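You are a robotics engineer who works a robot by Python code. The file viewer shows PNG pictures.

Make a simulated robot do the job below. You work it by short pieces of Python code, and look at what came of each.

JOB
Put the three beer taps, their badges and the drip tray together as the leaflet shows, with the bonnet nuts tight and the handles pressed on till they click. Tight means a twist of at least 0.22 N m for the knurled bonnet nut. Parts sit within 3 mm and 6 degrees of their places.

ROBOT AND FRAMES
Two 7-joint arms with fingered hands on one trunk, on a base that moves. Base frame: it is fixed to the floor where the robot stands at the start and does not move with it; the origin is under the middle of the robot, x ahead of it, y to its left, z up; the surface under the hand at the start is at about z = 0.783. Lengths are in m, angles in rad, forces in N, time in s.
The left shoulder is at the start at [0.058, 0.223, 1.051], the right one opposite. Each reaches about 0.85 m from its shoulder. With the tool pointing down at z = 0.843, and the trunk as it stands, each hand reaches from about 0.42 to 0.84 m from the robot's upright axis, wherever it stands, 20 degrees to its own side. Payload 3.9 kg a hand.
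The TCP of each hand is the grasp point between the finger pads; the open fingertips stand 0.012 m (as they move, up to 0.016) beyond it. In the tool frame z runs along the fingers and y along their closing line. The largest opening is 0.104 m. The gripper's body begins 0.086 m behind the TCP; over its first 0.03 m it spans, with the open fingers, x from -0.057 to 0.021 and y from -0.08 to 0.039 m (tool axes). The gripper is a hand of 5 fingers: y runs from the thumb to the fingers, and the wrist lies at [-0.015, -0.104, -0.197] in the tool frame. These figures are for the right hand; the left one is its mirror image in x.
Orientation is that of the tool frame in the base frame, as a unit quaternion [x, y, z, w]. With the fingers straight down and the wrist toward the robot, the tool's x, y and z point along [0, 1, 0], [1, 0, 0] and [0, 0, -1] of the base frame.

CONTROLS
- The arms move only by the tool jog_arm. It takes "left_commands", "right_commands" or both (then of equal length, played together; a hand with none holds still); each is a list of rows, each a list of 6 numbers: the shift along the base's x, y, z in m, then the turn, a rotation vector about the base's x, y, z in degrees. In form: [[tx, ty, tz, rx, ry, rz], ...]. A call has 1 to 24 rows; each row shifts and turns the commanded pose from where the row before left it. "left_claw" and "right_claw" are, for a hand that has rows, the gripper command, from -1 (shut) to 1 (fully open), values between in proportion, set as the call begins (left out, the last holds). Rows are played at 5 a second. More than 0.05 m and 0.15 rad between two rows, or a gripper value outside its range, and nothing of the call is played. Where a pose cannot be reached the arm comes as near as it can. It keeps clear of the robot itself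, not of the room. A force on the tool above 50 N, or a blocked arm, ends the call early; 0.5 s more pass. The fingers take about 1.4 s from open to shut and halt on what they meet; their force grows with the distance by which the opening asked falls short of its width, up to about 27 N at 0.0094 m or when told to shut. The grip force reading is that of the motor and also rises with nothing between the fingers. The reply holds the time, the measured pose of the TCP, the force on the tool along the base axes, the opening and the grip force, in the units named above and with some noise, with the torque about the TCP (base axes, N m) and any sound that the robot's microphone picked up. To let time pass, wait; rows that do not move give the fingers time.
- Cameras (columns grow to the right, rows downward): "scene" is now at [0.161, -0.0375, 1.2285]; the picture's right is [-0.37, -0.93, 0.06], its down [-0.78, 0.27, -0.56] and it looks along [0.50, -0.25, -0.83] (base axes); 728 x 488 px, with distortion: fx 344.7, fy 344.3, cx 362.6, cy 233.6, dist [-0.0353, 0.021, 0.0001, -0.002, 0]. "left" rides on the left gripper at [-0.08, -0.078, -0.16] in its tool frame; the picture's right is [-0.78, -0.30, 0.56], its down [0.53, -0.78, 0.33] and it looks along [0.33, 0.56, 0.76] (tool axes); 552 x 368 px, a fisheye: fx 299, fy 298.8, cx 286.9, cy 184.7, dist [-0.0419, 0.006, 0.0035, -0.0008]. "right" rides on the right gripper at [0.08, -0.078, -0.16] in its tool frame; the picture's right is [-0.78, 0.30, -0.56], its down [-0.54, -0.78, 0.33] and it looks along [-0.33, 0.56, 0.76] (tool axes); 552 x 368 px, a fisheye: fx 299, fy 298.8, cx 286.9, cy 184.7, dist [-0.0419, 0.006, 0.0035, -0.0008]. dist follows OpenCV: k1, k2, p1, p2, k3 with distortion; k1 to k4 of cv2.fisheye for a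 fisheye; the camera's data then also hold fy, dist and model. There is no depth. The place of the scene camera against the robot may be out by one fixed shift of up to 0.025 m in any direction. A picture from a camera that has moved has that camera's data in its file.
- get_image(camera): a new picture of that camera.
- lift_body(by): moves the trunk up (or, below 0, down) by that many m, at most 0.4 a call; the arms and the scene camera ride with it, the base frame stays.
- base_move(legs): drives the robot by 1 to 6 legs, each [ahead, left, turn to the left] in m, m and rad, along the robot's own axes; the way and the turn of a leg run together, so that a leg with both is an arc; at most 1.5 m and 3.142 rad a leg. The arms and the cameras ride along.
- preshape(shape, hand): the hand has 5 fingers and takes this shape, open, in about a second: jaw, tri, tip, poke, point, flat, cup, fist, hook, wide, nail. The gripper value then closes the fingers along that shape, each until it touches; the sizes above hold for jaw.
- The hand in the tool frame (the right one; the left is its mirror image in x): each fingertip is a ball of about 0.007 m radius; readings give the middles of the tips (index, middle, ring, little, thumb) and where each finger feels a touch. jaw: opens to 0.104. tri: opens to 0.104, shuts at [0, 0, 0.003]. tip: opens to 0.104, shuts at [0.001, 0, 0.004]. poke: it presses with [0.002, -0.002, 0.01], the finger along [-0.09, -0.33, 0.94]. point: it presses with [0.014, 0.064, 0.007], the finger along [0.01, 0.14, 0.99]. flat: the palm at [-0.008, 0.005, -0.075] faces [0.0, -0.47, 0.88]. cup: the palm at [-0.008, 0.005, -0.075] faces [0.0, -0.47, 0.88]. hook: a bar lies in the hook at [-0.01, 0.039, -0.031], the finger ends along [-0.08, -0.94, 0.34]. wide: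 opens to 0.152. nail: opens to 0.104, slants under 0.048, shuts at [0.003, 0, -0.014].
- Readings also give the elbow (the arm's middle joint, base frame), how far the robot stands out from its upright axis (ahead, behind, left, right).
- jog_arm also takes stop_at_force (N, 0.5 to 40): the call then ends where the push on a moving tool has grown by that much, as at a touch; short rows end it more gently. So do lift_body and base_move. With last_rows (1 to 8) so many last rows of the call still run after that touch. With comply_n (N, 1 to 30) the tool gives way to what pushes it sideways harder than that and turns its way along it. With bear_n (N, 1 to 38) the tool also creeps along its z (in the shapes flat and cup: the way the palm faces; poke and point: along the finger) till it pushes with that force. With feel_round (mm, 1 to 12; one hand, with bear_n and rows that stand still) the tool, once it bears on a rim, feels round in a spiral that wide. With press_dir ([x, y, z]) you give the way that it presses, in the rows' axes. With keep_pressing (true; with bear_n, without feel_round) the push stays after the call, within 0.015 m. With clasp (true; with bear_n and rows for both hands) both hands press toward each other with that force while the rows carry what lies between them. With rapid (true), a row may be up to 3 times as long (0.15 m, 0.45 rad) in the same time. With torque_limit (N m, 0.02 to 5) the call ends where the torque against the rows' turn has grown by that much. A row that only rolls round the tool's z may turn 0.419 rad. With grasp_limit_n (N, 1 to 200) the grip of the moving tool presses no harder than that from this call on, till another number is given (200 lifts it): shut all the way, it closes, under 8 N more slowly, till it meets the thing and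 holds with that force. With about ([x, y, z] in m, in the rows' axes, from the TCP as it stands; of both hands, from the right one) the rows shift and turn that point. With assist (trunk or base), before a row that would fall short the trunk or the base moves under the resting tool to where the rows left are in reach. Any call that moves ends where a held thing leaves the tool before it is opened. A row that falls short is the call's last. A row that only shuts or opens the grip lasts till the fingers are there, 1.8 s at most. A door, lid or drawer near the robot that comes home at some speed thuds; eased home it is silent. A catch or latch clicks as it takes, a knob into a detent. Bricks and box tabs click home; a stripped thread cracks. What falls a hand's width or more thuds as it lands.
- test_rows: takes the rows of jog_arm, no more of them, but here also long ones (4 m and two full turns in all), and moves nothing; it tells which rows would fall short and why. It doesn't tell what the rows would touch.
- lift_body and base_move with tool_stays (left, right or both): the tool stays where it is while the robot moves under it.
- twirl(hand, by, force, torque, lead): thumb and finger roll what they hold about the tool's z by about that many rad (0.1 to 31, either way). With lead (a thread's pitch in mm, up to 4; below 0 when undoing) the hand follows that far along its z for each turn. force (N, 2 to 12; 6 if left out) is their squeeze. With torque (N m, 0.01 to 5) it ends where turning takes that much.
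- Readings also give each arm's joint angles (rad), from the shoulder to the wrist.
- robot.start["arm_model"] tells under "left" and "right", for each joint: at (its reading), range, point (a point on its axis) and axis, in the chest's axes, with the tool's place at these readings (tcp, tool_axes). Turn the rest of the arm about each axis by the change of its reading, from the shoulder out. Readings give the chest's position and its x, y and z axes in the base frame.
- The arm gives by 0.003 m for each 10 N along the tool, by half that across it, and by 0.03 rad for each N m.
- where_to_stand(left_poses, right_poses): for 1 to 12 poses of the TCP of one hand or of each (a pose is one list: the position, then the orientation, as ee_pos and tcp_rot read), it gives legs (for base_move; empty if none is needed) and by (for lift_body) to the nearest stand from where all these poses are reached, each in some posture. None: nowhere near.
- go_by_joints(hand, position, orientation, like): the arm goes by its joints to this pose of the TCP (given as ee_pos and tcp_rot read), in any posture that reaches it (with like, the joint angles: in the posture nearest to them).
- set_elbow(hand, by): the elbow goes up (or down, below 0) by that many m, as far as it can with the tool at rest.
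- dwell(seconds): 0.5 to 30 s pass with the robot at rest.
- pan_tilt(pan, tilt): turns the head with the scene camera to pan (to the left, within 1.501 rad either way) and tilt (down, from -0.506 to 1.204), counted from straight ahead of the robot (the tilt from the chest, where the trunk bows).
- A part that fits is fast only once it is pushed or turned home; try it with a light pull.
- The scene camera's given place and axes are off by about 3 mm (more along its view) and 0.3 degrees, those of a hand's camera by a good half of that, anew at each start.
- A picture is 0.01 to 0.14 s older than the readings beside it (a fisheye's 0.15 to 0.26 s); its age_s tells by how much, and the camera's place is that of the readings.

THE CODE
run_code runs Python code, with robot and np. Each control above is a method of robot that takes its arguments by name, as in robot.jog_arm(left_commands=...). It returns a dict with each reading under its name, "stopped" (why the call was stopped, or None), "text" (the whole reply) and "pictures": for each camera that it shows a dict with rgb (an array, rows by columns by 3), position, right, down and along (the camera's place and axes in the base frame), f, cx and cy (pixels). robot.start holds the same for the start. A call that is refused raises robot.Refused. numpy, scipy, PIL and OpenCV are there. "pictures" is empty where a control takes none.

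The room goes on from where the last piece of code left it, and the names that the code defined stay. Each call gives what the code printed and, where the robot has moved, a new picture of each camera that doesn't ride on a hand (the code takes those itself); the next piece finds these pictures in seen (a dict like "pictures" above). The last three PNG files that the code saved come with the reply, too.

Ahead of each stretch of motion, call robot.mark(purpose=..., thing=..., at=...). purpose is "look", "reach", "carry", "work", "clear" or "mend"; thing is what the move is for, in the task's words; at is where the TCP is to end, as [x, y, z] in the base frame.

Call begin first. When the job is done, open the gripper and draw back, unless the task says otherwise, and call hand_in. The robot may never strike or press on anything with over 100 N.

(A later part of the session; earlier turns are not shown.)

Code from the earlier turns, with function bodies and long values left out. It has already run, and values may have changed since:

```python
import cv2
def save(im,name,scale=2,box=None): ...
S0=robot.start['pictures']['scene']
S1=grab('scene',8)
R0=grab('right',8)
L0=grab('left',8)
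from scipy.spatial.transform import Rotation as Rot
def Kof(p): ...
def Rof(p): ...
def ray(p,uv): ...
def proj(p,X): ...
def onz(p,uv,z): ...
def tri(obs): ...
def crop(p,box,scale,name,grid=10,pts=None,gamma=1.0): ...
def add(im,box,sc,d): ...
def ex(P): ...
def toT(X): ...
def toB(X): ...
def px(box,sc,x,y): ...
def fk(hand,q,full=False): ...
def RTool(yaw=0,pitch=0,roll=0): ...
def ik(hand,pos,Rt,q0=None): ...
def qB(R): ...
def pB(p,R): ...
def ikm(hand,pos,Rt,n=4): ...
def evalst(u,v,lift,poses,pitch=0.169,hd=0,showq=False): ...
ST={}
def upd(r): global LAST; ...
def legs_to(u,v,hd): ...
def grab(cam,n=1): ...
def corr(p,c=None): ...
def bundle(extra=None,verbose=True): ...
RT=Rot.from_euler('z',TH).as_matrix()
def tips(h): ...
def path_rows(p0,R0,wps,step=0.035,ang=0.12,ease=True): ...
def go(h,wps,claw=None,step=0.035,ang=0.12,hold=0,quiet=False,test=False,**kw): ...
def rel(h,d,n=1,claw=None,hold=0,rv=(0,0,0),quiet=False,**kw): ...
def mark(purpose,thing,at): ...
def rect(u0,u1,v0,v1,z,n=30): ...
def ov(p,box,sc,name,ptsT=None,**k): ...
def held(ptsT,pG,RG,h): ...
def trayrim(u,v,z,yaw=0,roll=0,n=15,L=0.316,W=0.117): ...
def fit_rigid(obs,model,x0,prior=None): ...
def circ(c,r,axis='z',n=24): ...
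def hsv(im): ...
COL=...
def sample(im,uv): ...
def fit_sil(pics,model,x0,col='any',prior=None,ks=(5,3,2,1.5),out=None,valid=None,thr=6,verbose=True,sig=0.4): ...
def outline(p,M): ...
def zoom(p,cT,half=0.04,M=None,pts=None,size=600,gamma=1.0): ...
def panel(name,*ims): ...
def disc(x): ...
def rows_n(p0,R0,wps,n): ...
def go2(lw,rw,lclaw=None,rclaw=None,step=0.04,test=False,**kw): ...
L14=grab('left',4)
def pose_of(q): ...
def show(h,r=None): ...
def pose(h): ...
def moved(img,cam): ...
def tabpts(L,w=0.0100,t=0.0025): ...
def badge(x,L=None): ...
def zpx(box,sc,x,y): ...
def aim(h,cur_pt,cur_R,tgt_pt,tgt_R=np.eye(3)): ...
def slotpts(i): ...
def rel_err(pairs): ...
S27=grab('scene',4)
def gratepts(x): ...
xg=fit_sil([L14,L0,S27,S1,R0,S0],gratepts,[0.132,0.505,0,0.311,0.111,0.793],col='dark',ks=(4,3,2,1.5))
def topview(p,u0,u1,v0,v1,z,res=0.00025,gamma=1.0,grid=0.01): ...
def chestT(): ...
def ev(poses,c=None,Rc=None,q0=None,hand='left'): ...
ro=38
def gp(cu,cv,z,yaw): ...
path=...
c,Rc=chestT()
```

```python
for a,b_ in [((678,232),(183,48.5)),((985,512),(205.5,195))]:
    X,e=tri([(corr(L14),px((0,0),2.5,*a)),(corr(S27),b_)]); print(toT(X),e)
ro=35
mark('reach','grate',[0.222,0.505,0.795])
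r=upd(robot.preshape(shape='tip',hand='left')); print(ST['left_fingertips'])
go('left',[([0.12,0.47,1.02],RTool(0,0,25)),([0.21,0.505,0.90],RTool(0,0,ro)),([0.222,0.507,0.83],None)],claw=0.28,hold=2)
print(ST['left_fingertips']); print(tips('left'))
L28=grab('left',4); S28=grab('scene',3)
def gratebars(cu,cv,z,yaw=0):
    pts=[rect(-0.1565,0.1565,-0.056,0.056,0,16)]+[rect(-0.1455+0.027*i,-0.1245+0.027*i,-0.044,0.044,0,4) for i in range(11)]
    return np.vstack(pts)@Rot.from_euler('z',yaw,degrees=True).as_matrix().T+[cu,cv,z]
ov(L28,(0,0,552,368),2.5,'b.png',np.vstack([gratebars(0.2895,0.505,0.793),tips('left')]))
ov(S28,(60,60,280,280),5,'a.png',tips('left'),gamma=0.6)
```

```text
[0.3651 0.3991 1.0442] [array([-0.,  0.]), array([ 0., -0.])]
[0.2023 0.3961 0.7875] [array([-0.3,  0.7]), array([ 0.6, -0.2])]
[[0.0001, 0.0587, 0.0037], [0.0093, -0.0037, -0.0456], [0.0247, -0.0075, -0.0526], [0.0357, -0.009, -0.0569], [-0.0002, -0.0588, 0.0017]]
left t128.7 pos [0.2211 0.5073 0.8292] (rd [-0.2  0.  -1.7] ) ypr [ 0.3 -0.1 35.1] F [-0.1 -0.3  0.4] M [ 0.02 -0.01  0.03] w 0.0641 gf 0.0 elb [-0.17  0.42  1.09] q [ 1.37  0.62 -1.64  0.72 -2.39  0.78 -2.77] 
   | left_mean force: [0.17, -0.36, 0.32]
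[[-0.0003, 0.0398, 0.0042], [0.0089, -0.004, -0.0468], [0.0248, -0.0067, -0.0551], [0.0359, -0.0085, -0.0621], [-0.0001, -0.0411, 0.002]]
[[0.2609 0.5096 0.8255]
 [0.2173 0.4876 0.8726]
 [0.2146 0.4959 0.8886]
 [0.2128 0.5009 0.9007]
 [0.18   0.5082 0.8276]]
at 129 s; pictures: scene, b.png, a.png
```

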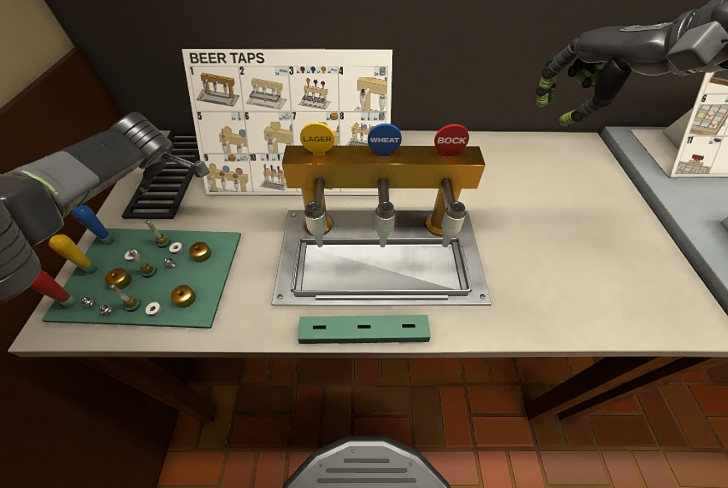

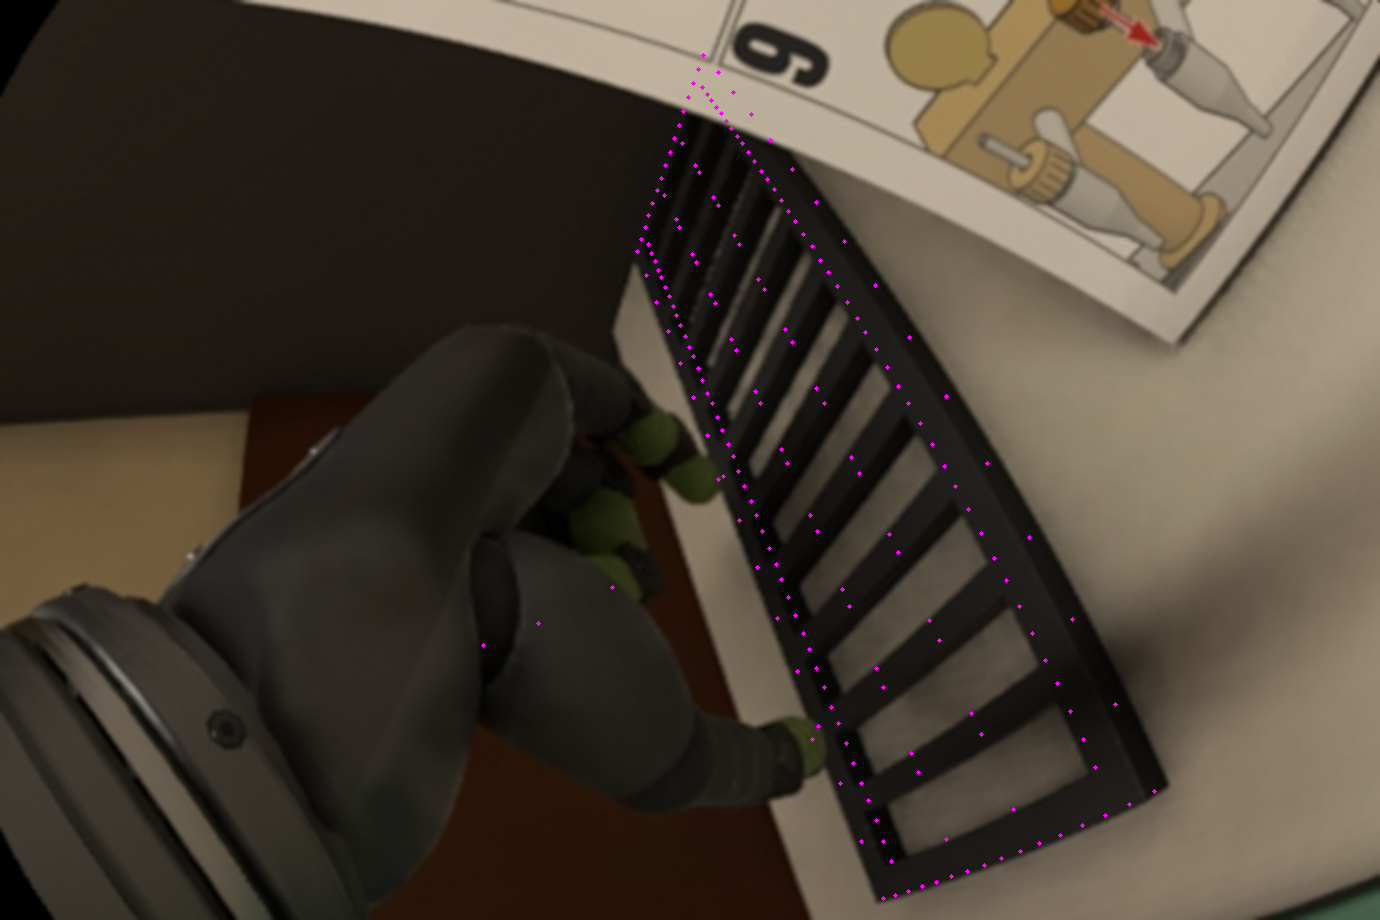

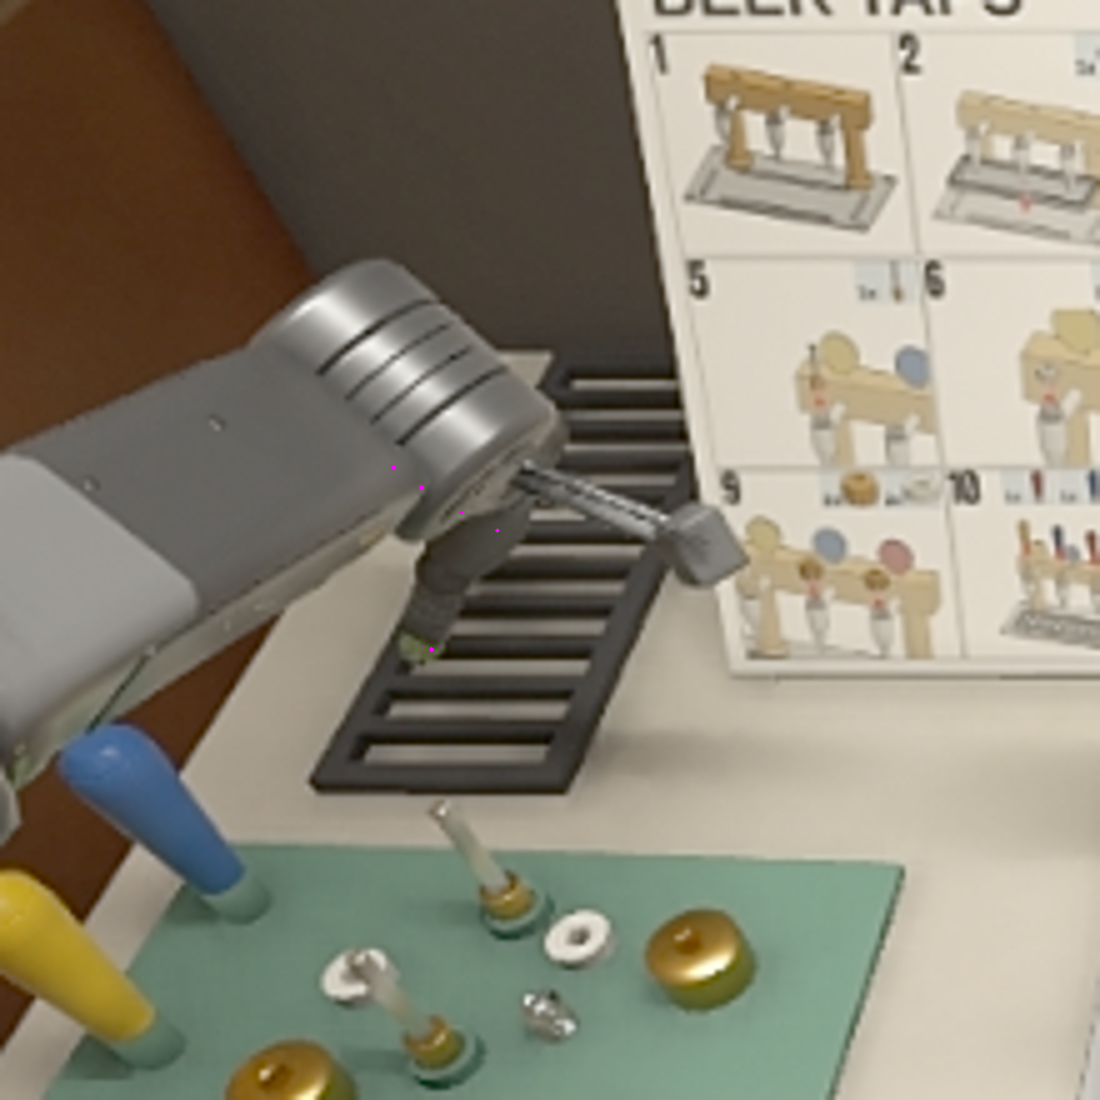

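```python
go('left',[([0.2215,0.5025,0.806],RTool(0,0.7,ro))],step=0.012,quiet=True)
rel('left',[0,0,-0.016],n=8,stop_at_force=2.5)
print(tips('left'))
L29=grab('left',4)
ov(L29,(180,80,552,368),3.5,'b.png',np.vstack([tips('left')]),gamma=0.6)
```

```text
left t132.1 pos [0.2228 0.5024 0.7925] (rd [-0.4 -0.4 -1.1] ) ypr [-0.2  0.7 35.1] F [0.1 0.9 0.4] M [0.05 0.01 0.  ] w 0.0645 gf 0.2 elb [-0.17  0.4   1.07] q [ 1.3   0.56 -1.65  0.62 -2.42  0.68 -2.73] STOP: stopped in row 8 (left hand): the force on the tool changed by as much as was asked; the commanded pose now lies on the row's line, as far along as the tool got
   | left_touch: [-, -, -, -, [-0.0033, -0.0469, 0.0107]]
   | stopped in row 8 (left hand): the force on the tool changed by as much as was asked; the commanded pose now lies on the row's line, as far along as the tool got
[[0.2627 0.5044 0.7893]
 [0.2182 0.4828 0.8358]
 [0.2154 0.4911 0.8517]
 [0.2135 0.4961 0.8638]
 [0.1821 0.505  0.7897]]
at 132 s; pictures: scene, b.png
```

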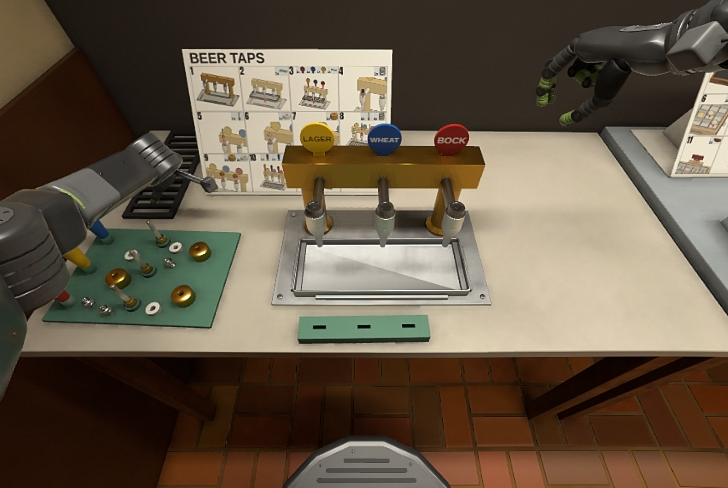

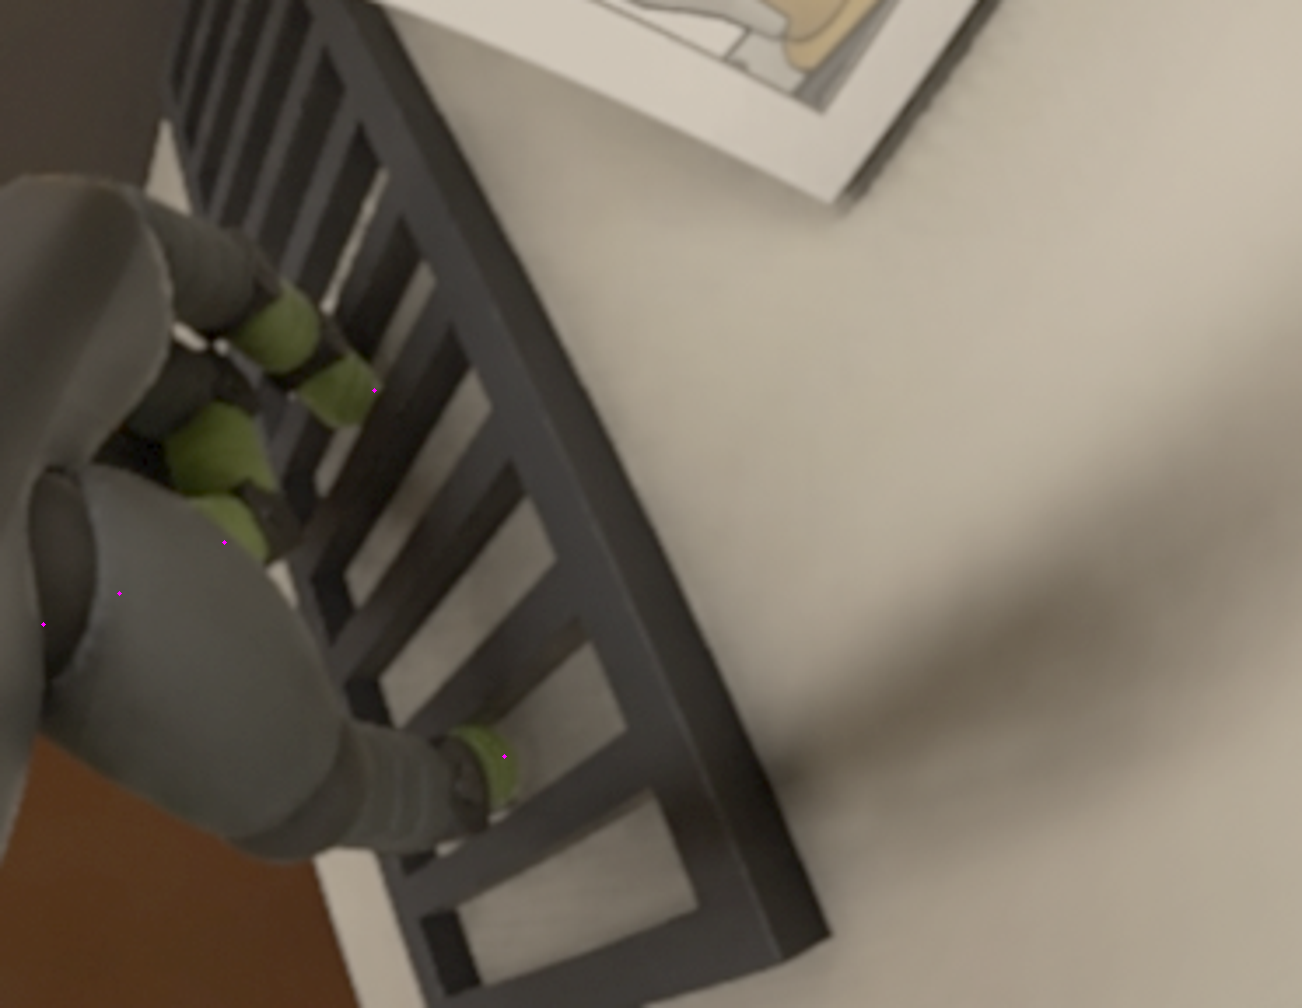

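```python
rel('left',[0,0,-0.0010],rv=(0,1.8,0),n=1,hold=1)
rel('left',[0,0,0],claw=-1,grasp_limit_n=200)
print(tips('left'))
mark('carry','grate',[0,0.067,0.81])
pG,RG=pose('left')
rel('left',[0,0,0.02],n=5,hold=3)
L30=grab('left',4); S30=grab('scene',3)
gb=gratebars(0.2895,0.505,0.793)
ov(L30,(180,0,552,368),3,'b.png',held(gb,pG,RG,'left'),gamma=0.6)
ov(S30,(60,100,280,260),5,'a.png',held(gb,pG,RG,'left'),gamma=0.6)
```

```text
left t133.0 pos [0.2223 0.5018 0.7915] (rd [-0.   0.5 -0.2] ) ypr [-0.3 -0.6 35. ] F [-0.2  0.5  3.2] M [0.01 0.03 0.06] w 0.0686 gf 0.0 elb [-0.17  0.39  1.07] q [ 1.3   0.54 -1.64  0.58 -2.38  0.69 -2.79] 
   | left_touch: [[-0.0022, 0.0447, 0.007], -, -, -, [-0.0034, -0.0473, 0.0116]]
left t133.8 pos [0.2233 0.5022 0.7912] (rd [-0.5 -0.2 -0.3] ) ypr [-0.3 -0.6 35.1] F [ 0.5 -0.5  2.4] M [ 0.01 -0.1   0.  ] w 0.06 gf 18.9 elb [-0.17  0.4   1.07] q [ 1.3   0.54 -1.64  0.58 -2.38  0.69 -2.78] 
   | left_mean force: [0.53, 0.04, 2.7]
   | left_touch: [[-0.0009, 0.0347, 0.0088], -, -, -, [-0.0003, -0.034, 0.0047]]
[[0.2574 0.5049 0.7878]
 [0.2197 0.4826 0.8346]
 [0.2172 0.4908 0.8506]
 [0.2156 0.4959 0.8627]
 [0.1833 0.505  0.7891]]
left t135.5 pos [0.2229 0.5032 0.8099] (rd [ 0.4  0.2 -0.9] ) ypr [-0.3 -1.2 35. ] F [-0.5 -0.  -1.9] M [0.02 0.11 0.01] w 0.0516 gf 26.9 elb [-0.17  0.4   1.08] q [ 1.34  0.58 -1.64  0.65 -2.37  0.74 -2.8 ] 
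   | left_mean force: [-0.15, -0.02, -1.69]
   | left_touch: [[-0.0048, 0.0307, 0.0036], -, -, -, [-0.0003, -0.0322, 0.002]]
at 136 s; pictures: scene, b.png, a.png
```

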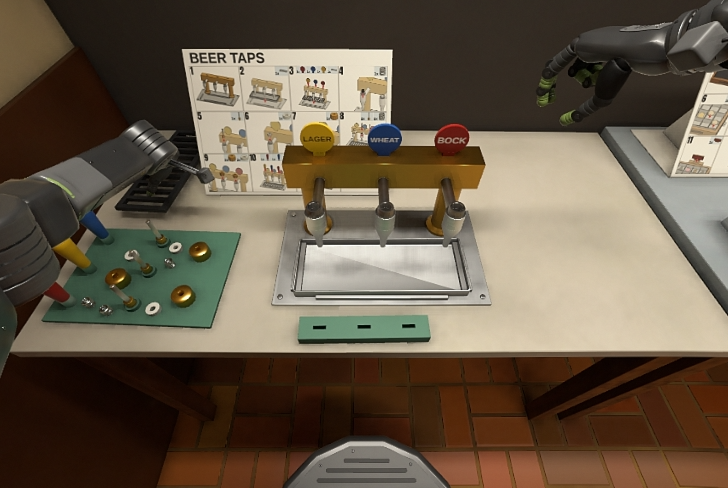

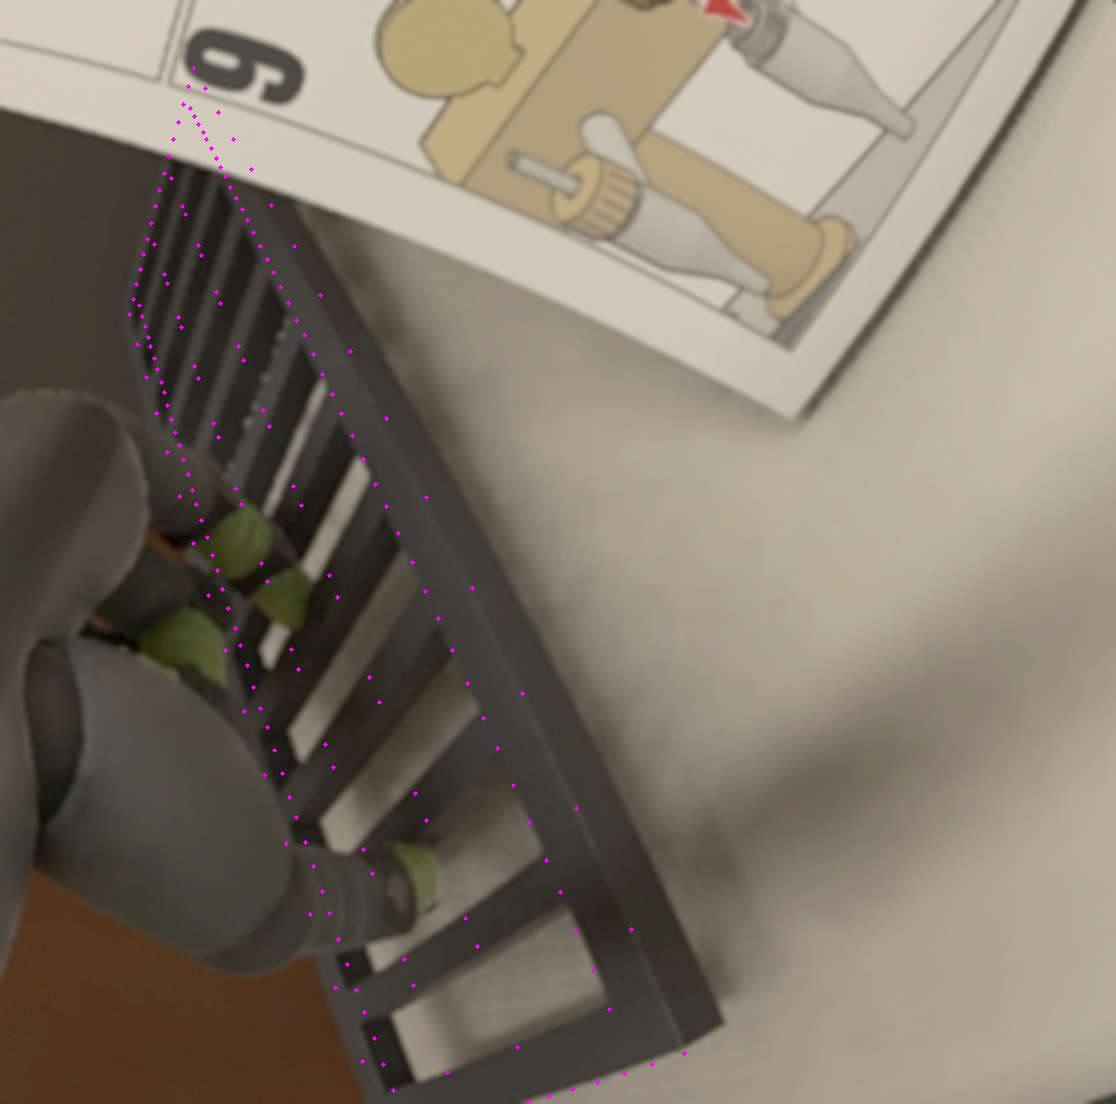

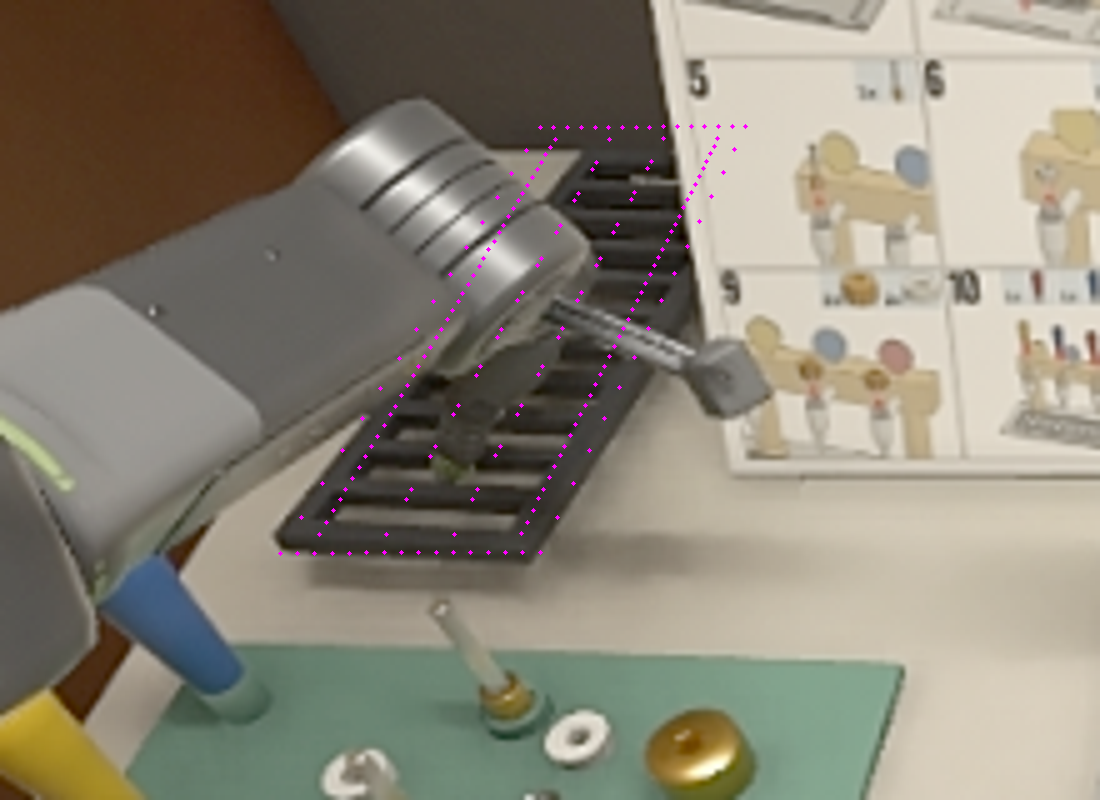

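```python
print(ST['left_fingertips']); p,R=pose('left'); print(tips('left'))
print([None if t is None else p+R@np.array(t) for t in ST['left_touch']] if not isinstance(ST['left_touch'],str) else ST['left_touch'])
panel('a.png',zoom(L30,tips('left')[0],0.025,pts=tips('left'),size=700,gamma=0.5),zoom(L29,tips('left')[0]-[0,0,0.018],0.025,size=700,gamma=0.5))
```

```text
[[-0.0043, 0.0352, 0.004], [0.0092, -0.0016, -0.0586], [0.0248, -0.0047, -0.0653], [0.037, -0.0052, -0.0717], [-0.0001, -0.0365, 0.0037]]
[[0.2579 0.5017 0.8034]
 [0.2222 0.4771 0.8632]
 [0.2195 0.486  0.8777]
 [0.2193 0.4924 0.89  ]
 [0.1863 0.5054 0.8076]]
[array([0.2534, 0.5011, 0.8036]), None, None, None, array([0.1907, 0.5043, 0.8088])]
at 136 s; pictures: a.png
```

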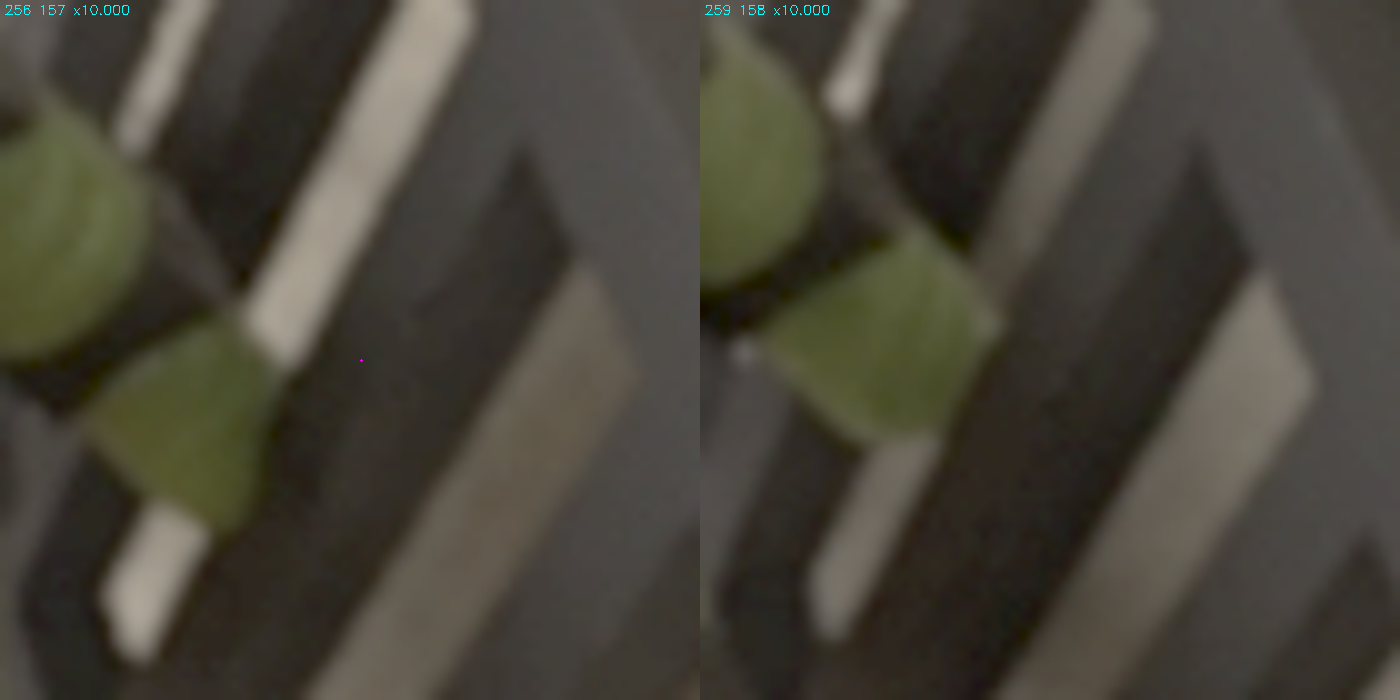

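```python
go('left',[([0.222,0.505,0.83],RTool(0,3,ro)),([0.21,0.505,0.87],RTool(0,4,ro))],step=0.012,hold=3)
print(ST['left_fingertips'][0],ST['left_fingertips'][4])
L31=grab('left',4); S31=grab('scene',3)
GB=np.array([[a*0.1565,b*0.056,z] for a in (-1,1) for b in (-1,1) for z in (-0.0085,0)])
def grate6(x): return [GB@Rot.from_rotvec(x[3:]).as_matrix().T+x[:3]]
p,R=pose('left')
x=fit_sil([L31,S31],grate6,np.r_[p+[0.067,0,0.003],0,0,0],col='dark',ks=(8,5,3,2,1.5))
print(np.degrees(x[3:]))
def gb6(x): return gratebars(0,0,0)@Rot.from_rotvec(x[3:]).as_matrix().T+x[:3]
ov(L31,(180,0,552,368),3,'b.png',gb6(x),gamma=0.6)
ov(S31,(60,70,280,230),5,'a.png',gb6(x),gamma=0.6)
```

```text
left t137.6 pos [0.2091 0.5051 0.8712] (rd [-0.7 -0.2 -1.2] ) ypr [ 0.   4.  35.1] F [-1.2 -0.2 -1.4] M [-0.02  0.11 -0.01] w 0.0516 gf 27.4 elb [-0.2   0.45  1.11] q [ 1.43  0.77 -1.65  1.   -2.49  0.86 -2.62] 
   | left_mean force: [0.0, 0.1, -2.15]
   | left_touch: [[-0.0041, 0.031, 0.004], -, -, -, [-0.0044, -0.0328, 0.0028]]
[-0.0052, 0.0337, 0.0044] [-0.0041, -0.0367, 0.0037]
sil [ 0.2764  0.5056  0.8738 -0.0375 -0.0663  0.0026] n [(0, 0, 160), (1, 0, 132)] med res px 0.19
[-2.1511 -3.8007  0.1488]
at 138 s; pictures: scene, b.png, a.png
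```

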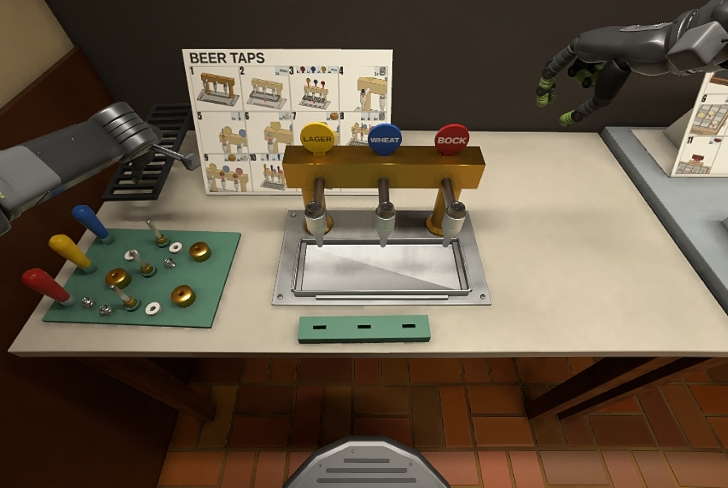

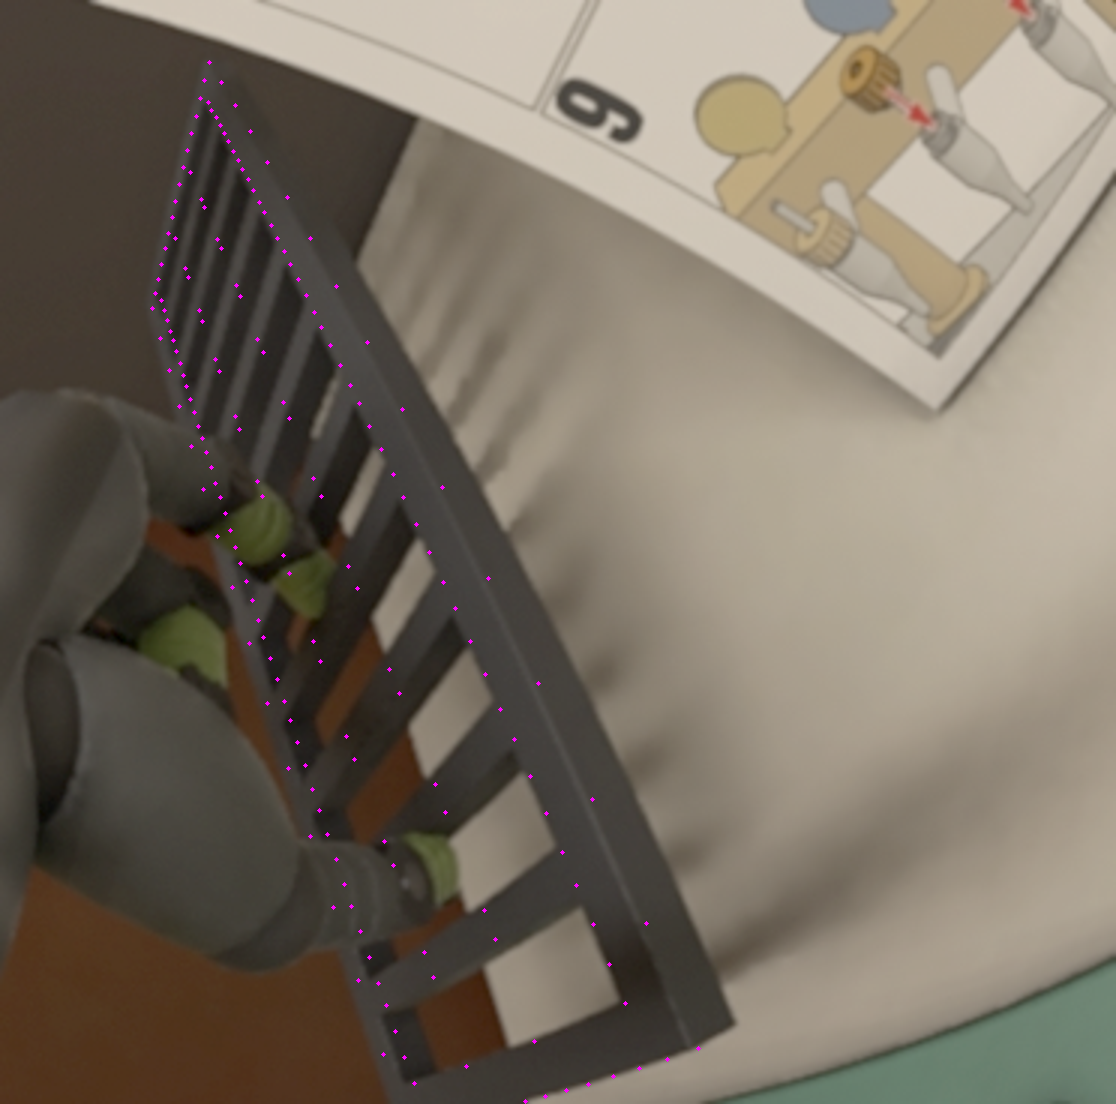

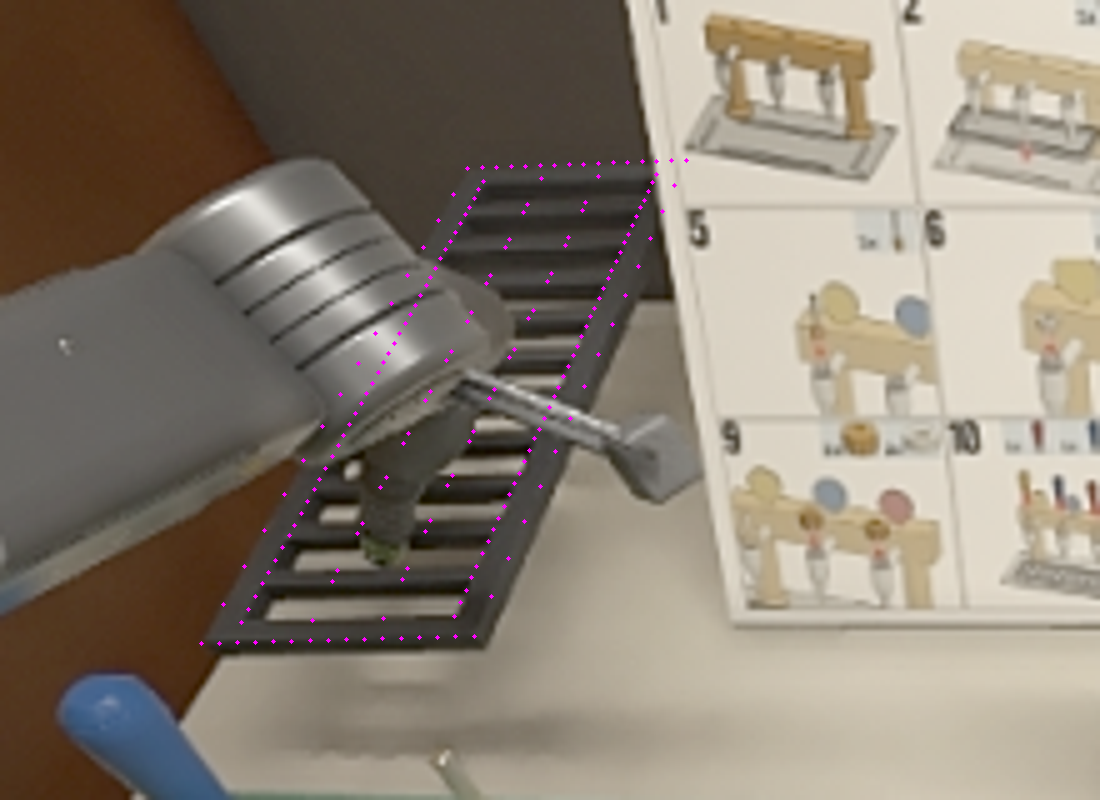

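```python
def gp(cu,cv,z,yaw,pt=2.0):
    return np.array([cu,cv,z])-0.067*np.array([np.cos(np.radians(yaw)),np.sin(np.radians(yaw)),0]),RTool(yaw,pt,ro+2)
go('left',[gp(0.265,0.505,0.91,0),gp(0.22,0.50,0.935,0)],step=0.02)
r=upd(robot.base_move(legs=legs_to(-0.57,0.02,0))); show('left'); print(toT(np.r_[ST['robot x, y, heading'][:2],0]),ST['robot x, y, heading'])
wps=[gp(0.03,0.46,0.935,-8),gp(-0.07,0.36,0.925,-32),gp(-0.11,0.28,0.875,-50),gp(-0.11,0.17,0.848,-68),gp(-0.08,0.04,0.842,-84),gp(-0.06,0.003,0.84,-90)]
go('left',wps+[gp(-0.0,0.0,0.83,-90),gp(0,0,0.81,-90)],test=True)
```

```text
left t139.2 pos [0.1525 0.5005 0.9353] (rd [-0.  -0.  -0.6] ) ypr [-0.1  2.4 36.6] F [ 0.7 -0.4 -2.4] M [0.   0.12 0.  ] w 0.0515 gf 27.1 elb [-0.24  0.5   1.14] q [ 1.54  0.97 -1.65  1.39 -2.48  1.09 -2.63] 
   | left_touch: [[-0.0044, 0.0315, 0.0033], -, -, -, [-0.004, -0.0319, 0.0036]]
left t141.1 pos [0.0507 0.5017 0.935 ] (rd [-0.7  0.3 -0.3] ) ypr [ 0.1  2.3 36.5] F [ 0.4 -0.8 -2.1] M [-0.03  0.13  0.01] w 0.0492 gf 26.8 elb [-0.34  0.5   1.14] q [ 1.54  0.96 -1.65  1.39 -2.48  1.09 -2.63] 
   | left_touch: [[0.002, 0.0297, 0.0035], -, -, -, [-0.0083, -0.0321, 0.0032]]
[-0.5707  0.0231  0.    ] [-0.1001, -0.0675, -0.396]
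21 every row is in reach
left fingertips at the last pose, as now bent (base frame): [[0.433, -0.281, 0.809], [0.417, -0.234, 0.862], [0.427, -0.235, 0.876], [0.433, -0.237, 0.888], [0.451, -0.213, 0.801]]
at 141 s; pictures: scene
```

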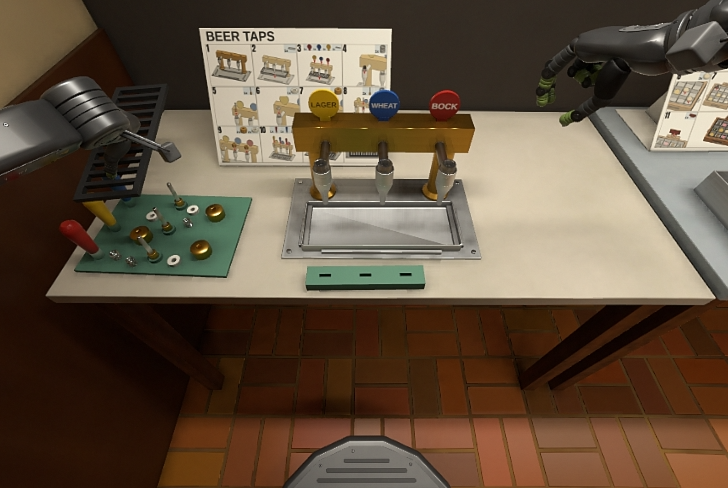

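```python
print(ST['left_fingertips'][0],ST['left_fingertips'][4])
L32=grab('left',4); S32=grab('scene',3)
p,R=pose('left')
x=fit_sil([L32,S32],grate6,np.r_[p+[0.067,0,0.008],0,-0.1,0.08],col='dark',ks=(8,5,3,2,1.5))
print(np.degrees(x[3:]))
ov(L32,(180,0,552,368),3,'b.png',gb6(x),gamma=0.6)
ov(S32,(40,60,260,230),5,'a.png',gb6(x),gamma=0.6)
```

```text
[0.0022, 0.033, 0.0042] [-0.0086, -0.0377, 0.0035]
sil [0.1095 0.5244 0.9146 0.0127 0.0939 0.1476] n [(0, 0, 217), (1, 0, 51)] med res px 0.14
[0.7291 5.3798 8.4596]
at 141 s; pictures: b.png, a.png
```

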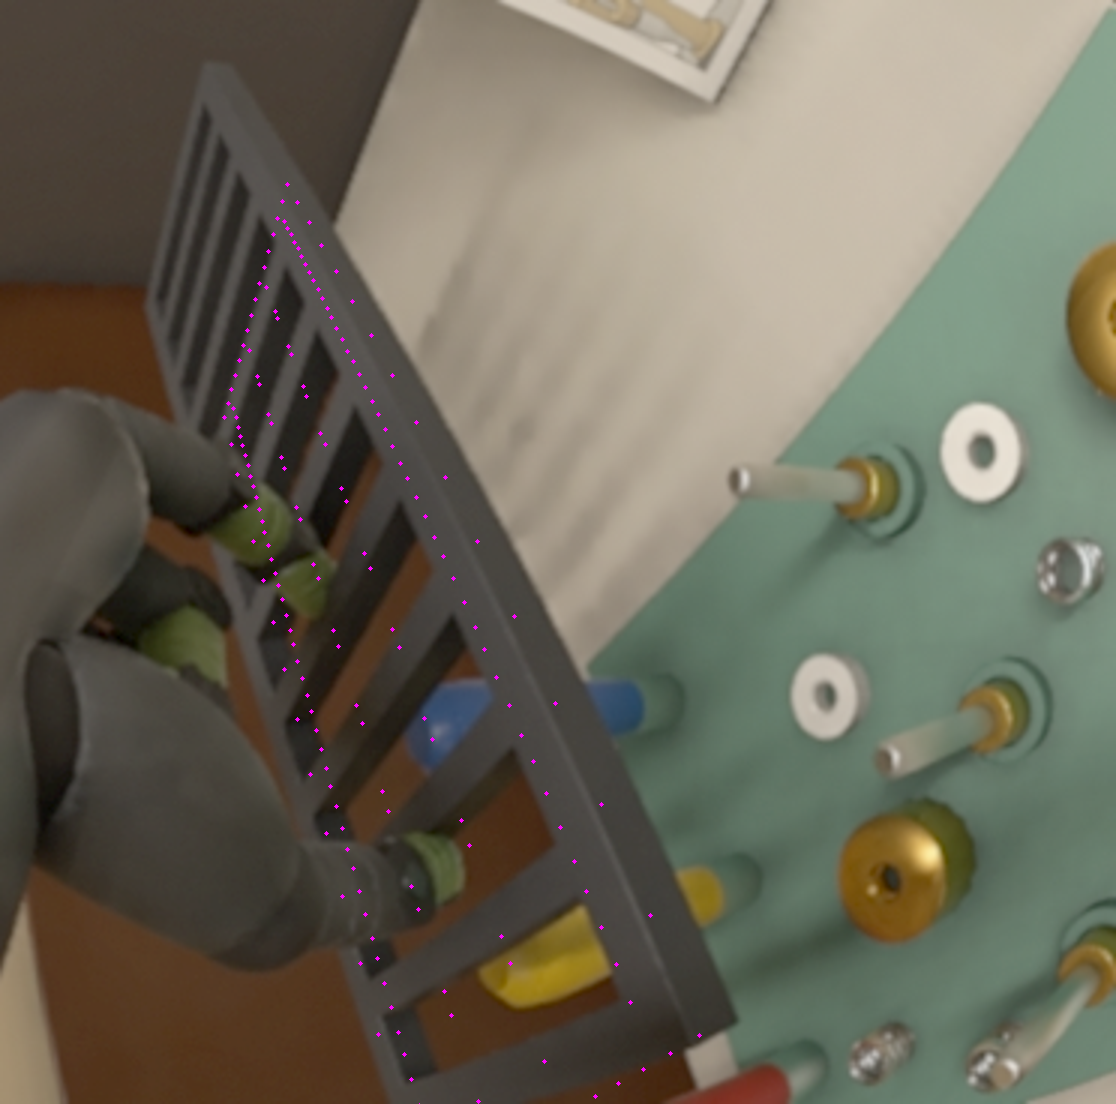

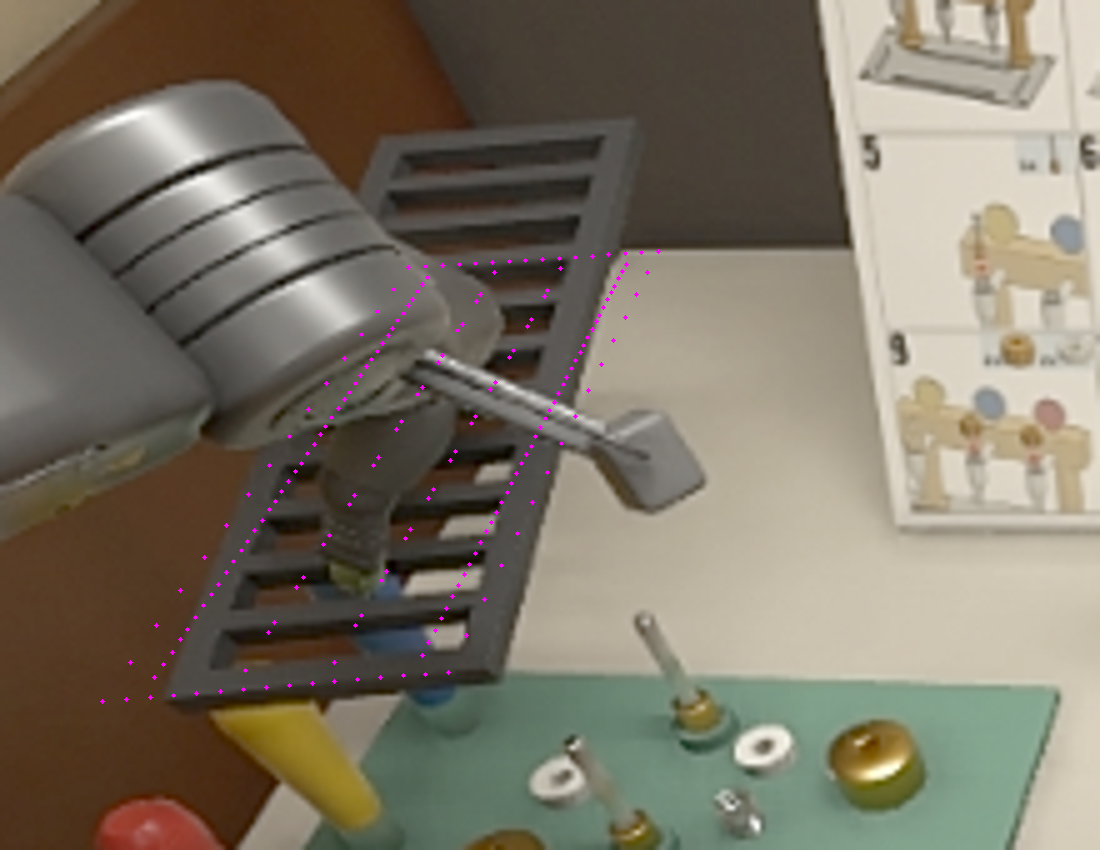

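```python
for i in range(3):
    r=upd(robot.dwell(seconds=0.5)); print(ST['clock'],ST['left_fingertips'][0],ST['left_fingertips'][4],ST['left_gripper_width'],ST['left_touch'])
L32=grab('left',4); S32=grab('scene',3)
p,R=pose('left')
x=fit_sil([L32,S32],grate6,np.r_[p+[0.067,0,0.002],-0.02,-0.04,0.0],col='dark',ks=(8,5,3,2,1.5))
print(np.degrees(x[3:]))
ov(L32,(180,0,552,368),2.5,'b.png',gb6(x),gamma=0.6)
ov(S32,(40,60,260,230),4,'a.png',gb6(x),gamma=0.6)
```

```text
141.6 [0.002, 0.0338, 0.0044] [-0.006, -0.0377, 0.0027] 0.049 [[0.0023, 0.03, 0.0042], None, None, None, [-0.0054, -0.0325, 0.0033]]
142.1 [0.002, 0.0338, 0.0044] [-0.0046, -0.0377, 0.0029] 0.0493 [[0.0016, 0.0298, 0.004], None, None, None, [-0.003, -0.032, 0.0028]]
142.6 [0.002, 0.0338, 0.0044] [-0.001, -0.0371, 0.0034] 0.0492 [[0.0029, 0.0302, 0.0045], None, None, None, [-0.001, -0.0332, 0.0031]]
sil [ 0.117   0.5073  0.9426  0.075  -0.076   0.025 ] n [(0, 0, 131), (1, 0, 121)] med res px 0.14
[ 4.3    -4.3525  1.4327]
at 143 s; pictures: scene, b.png, a.png
```

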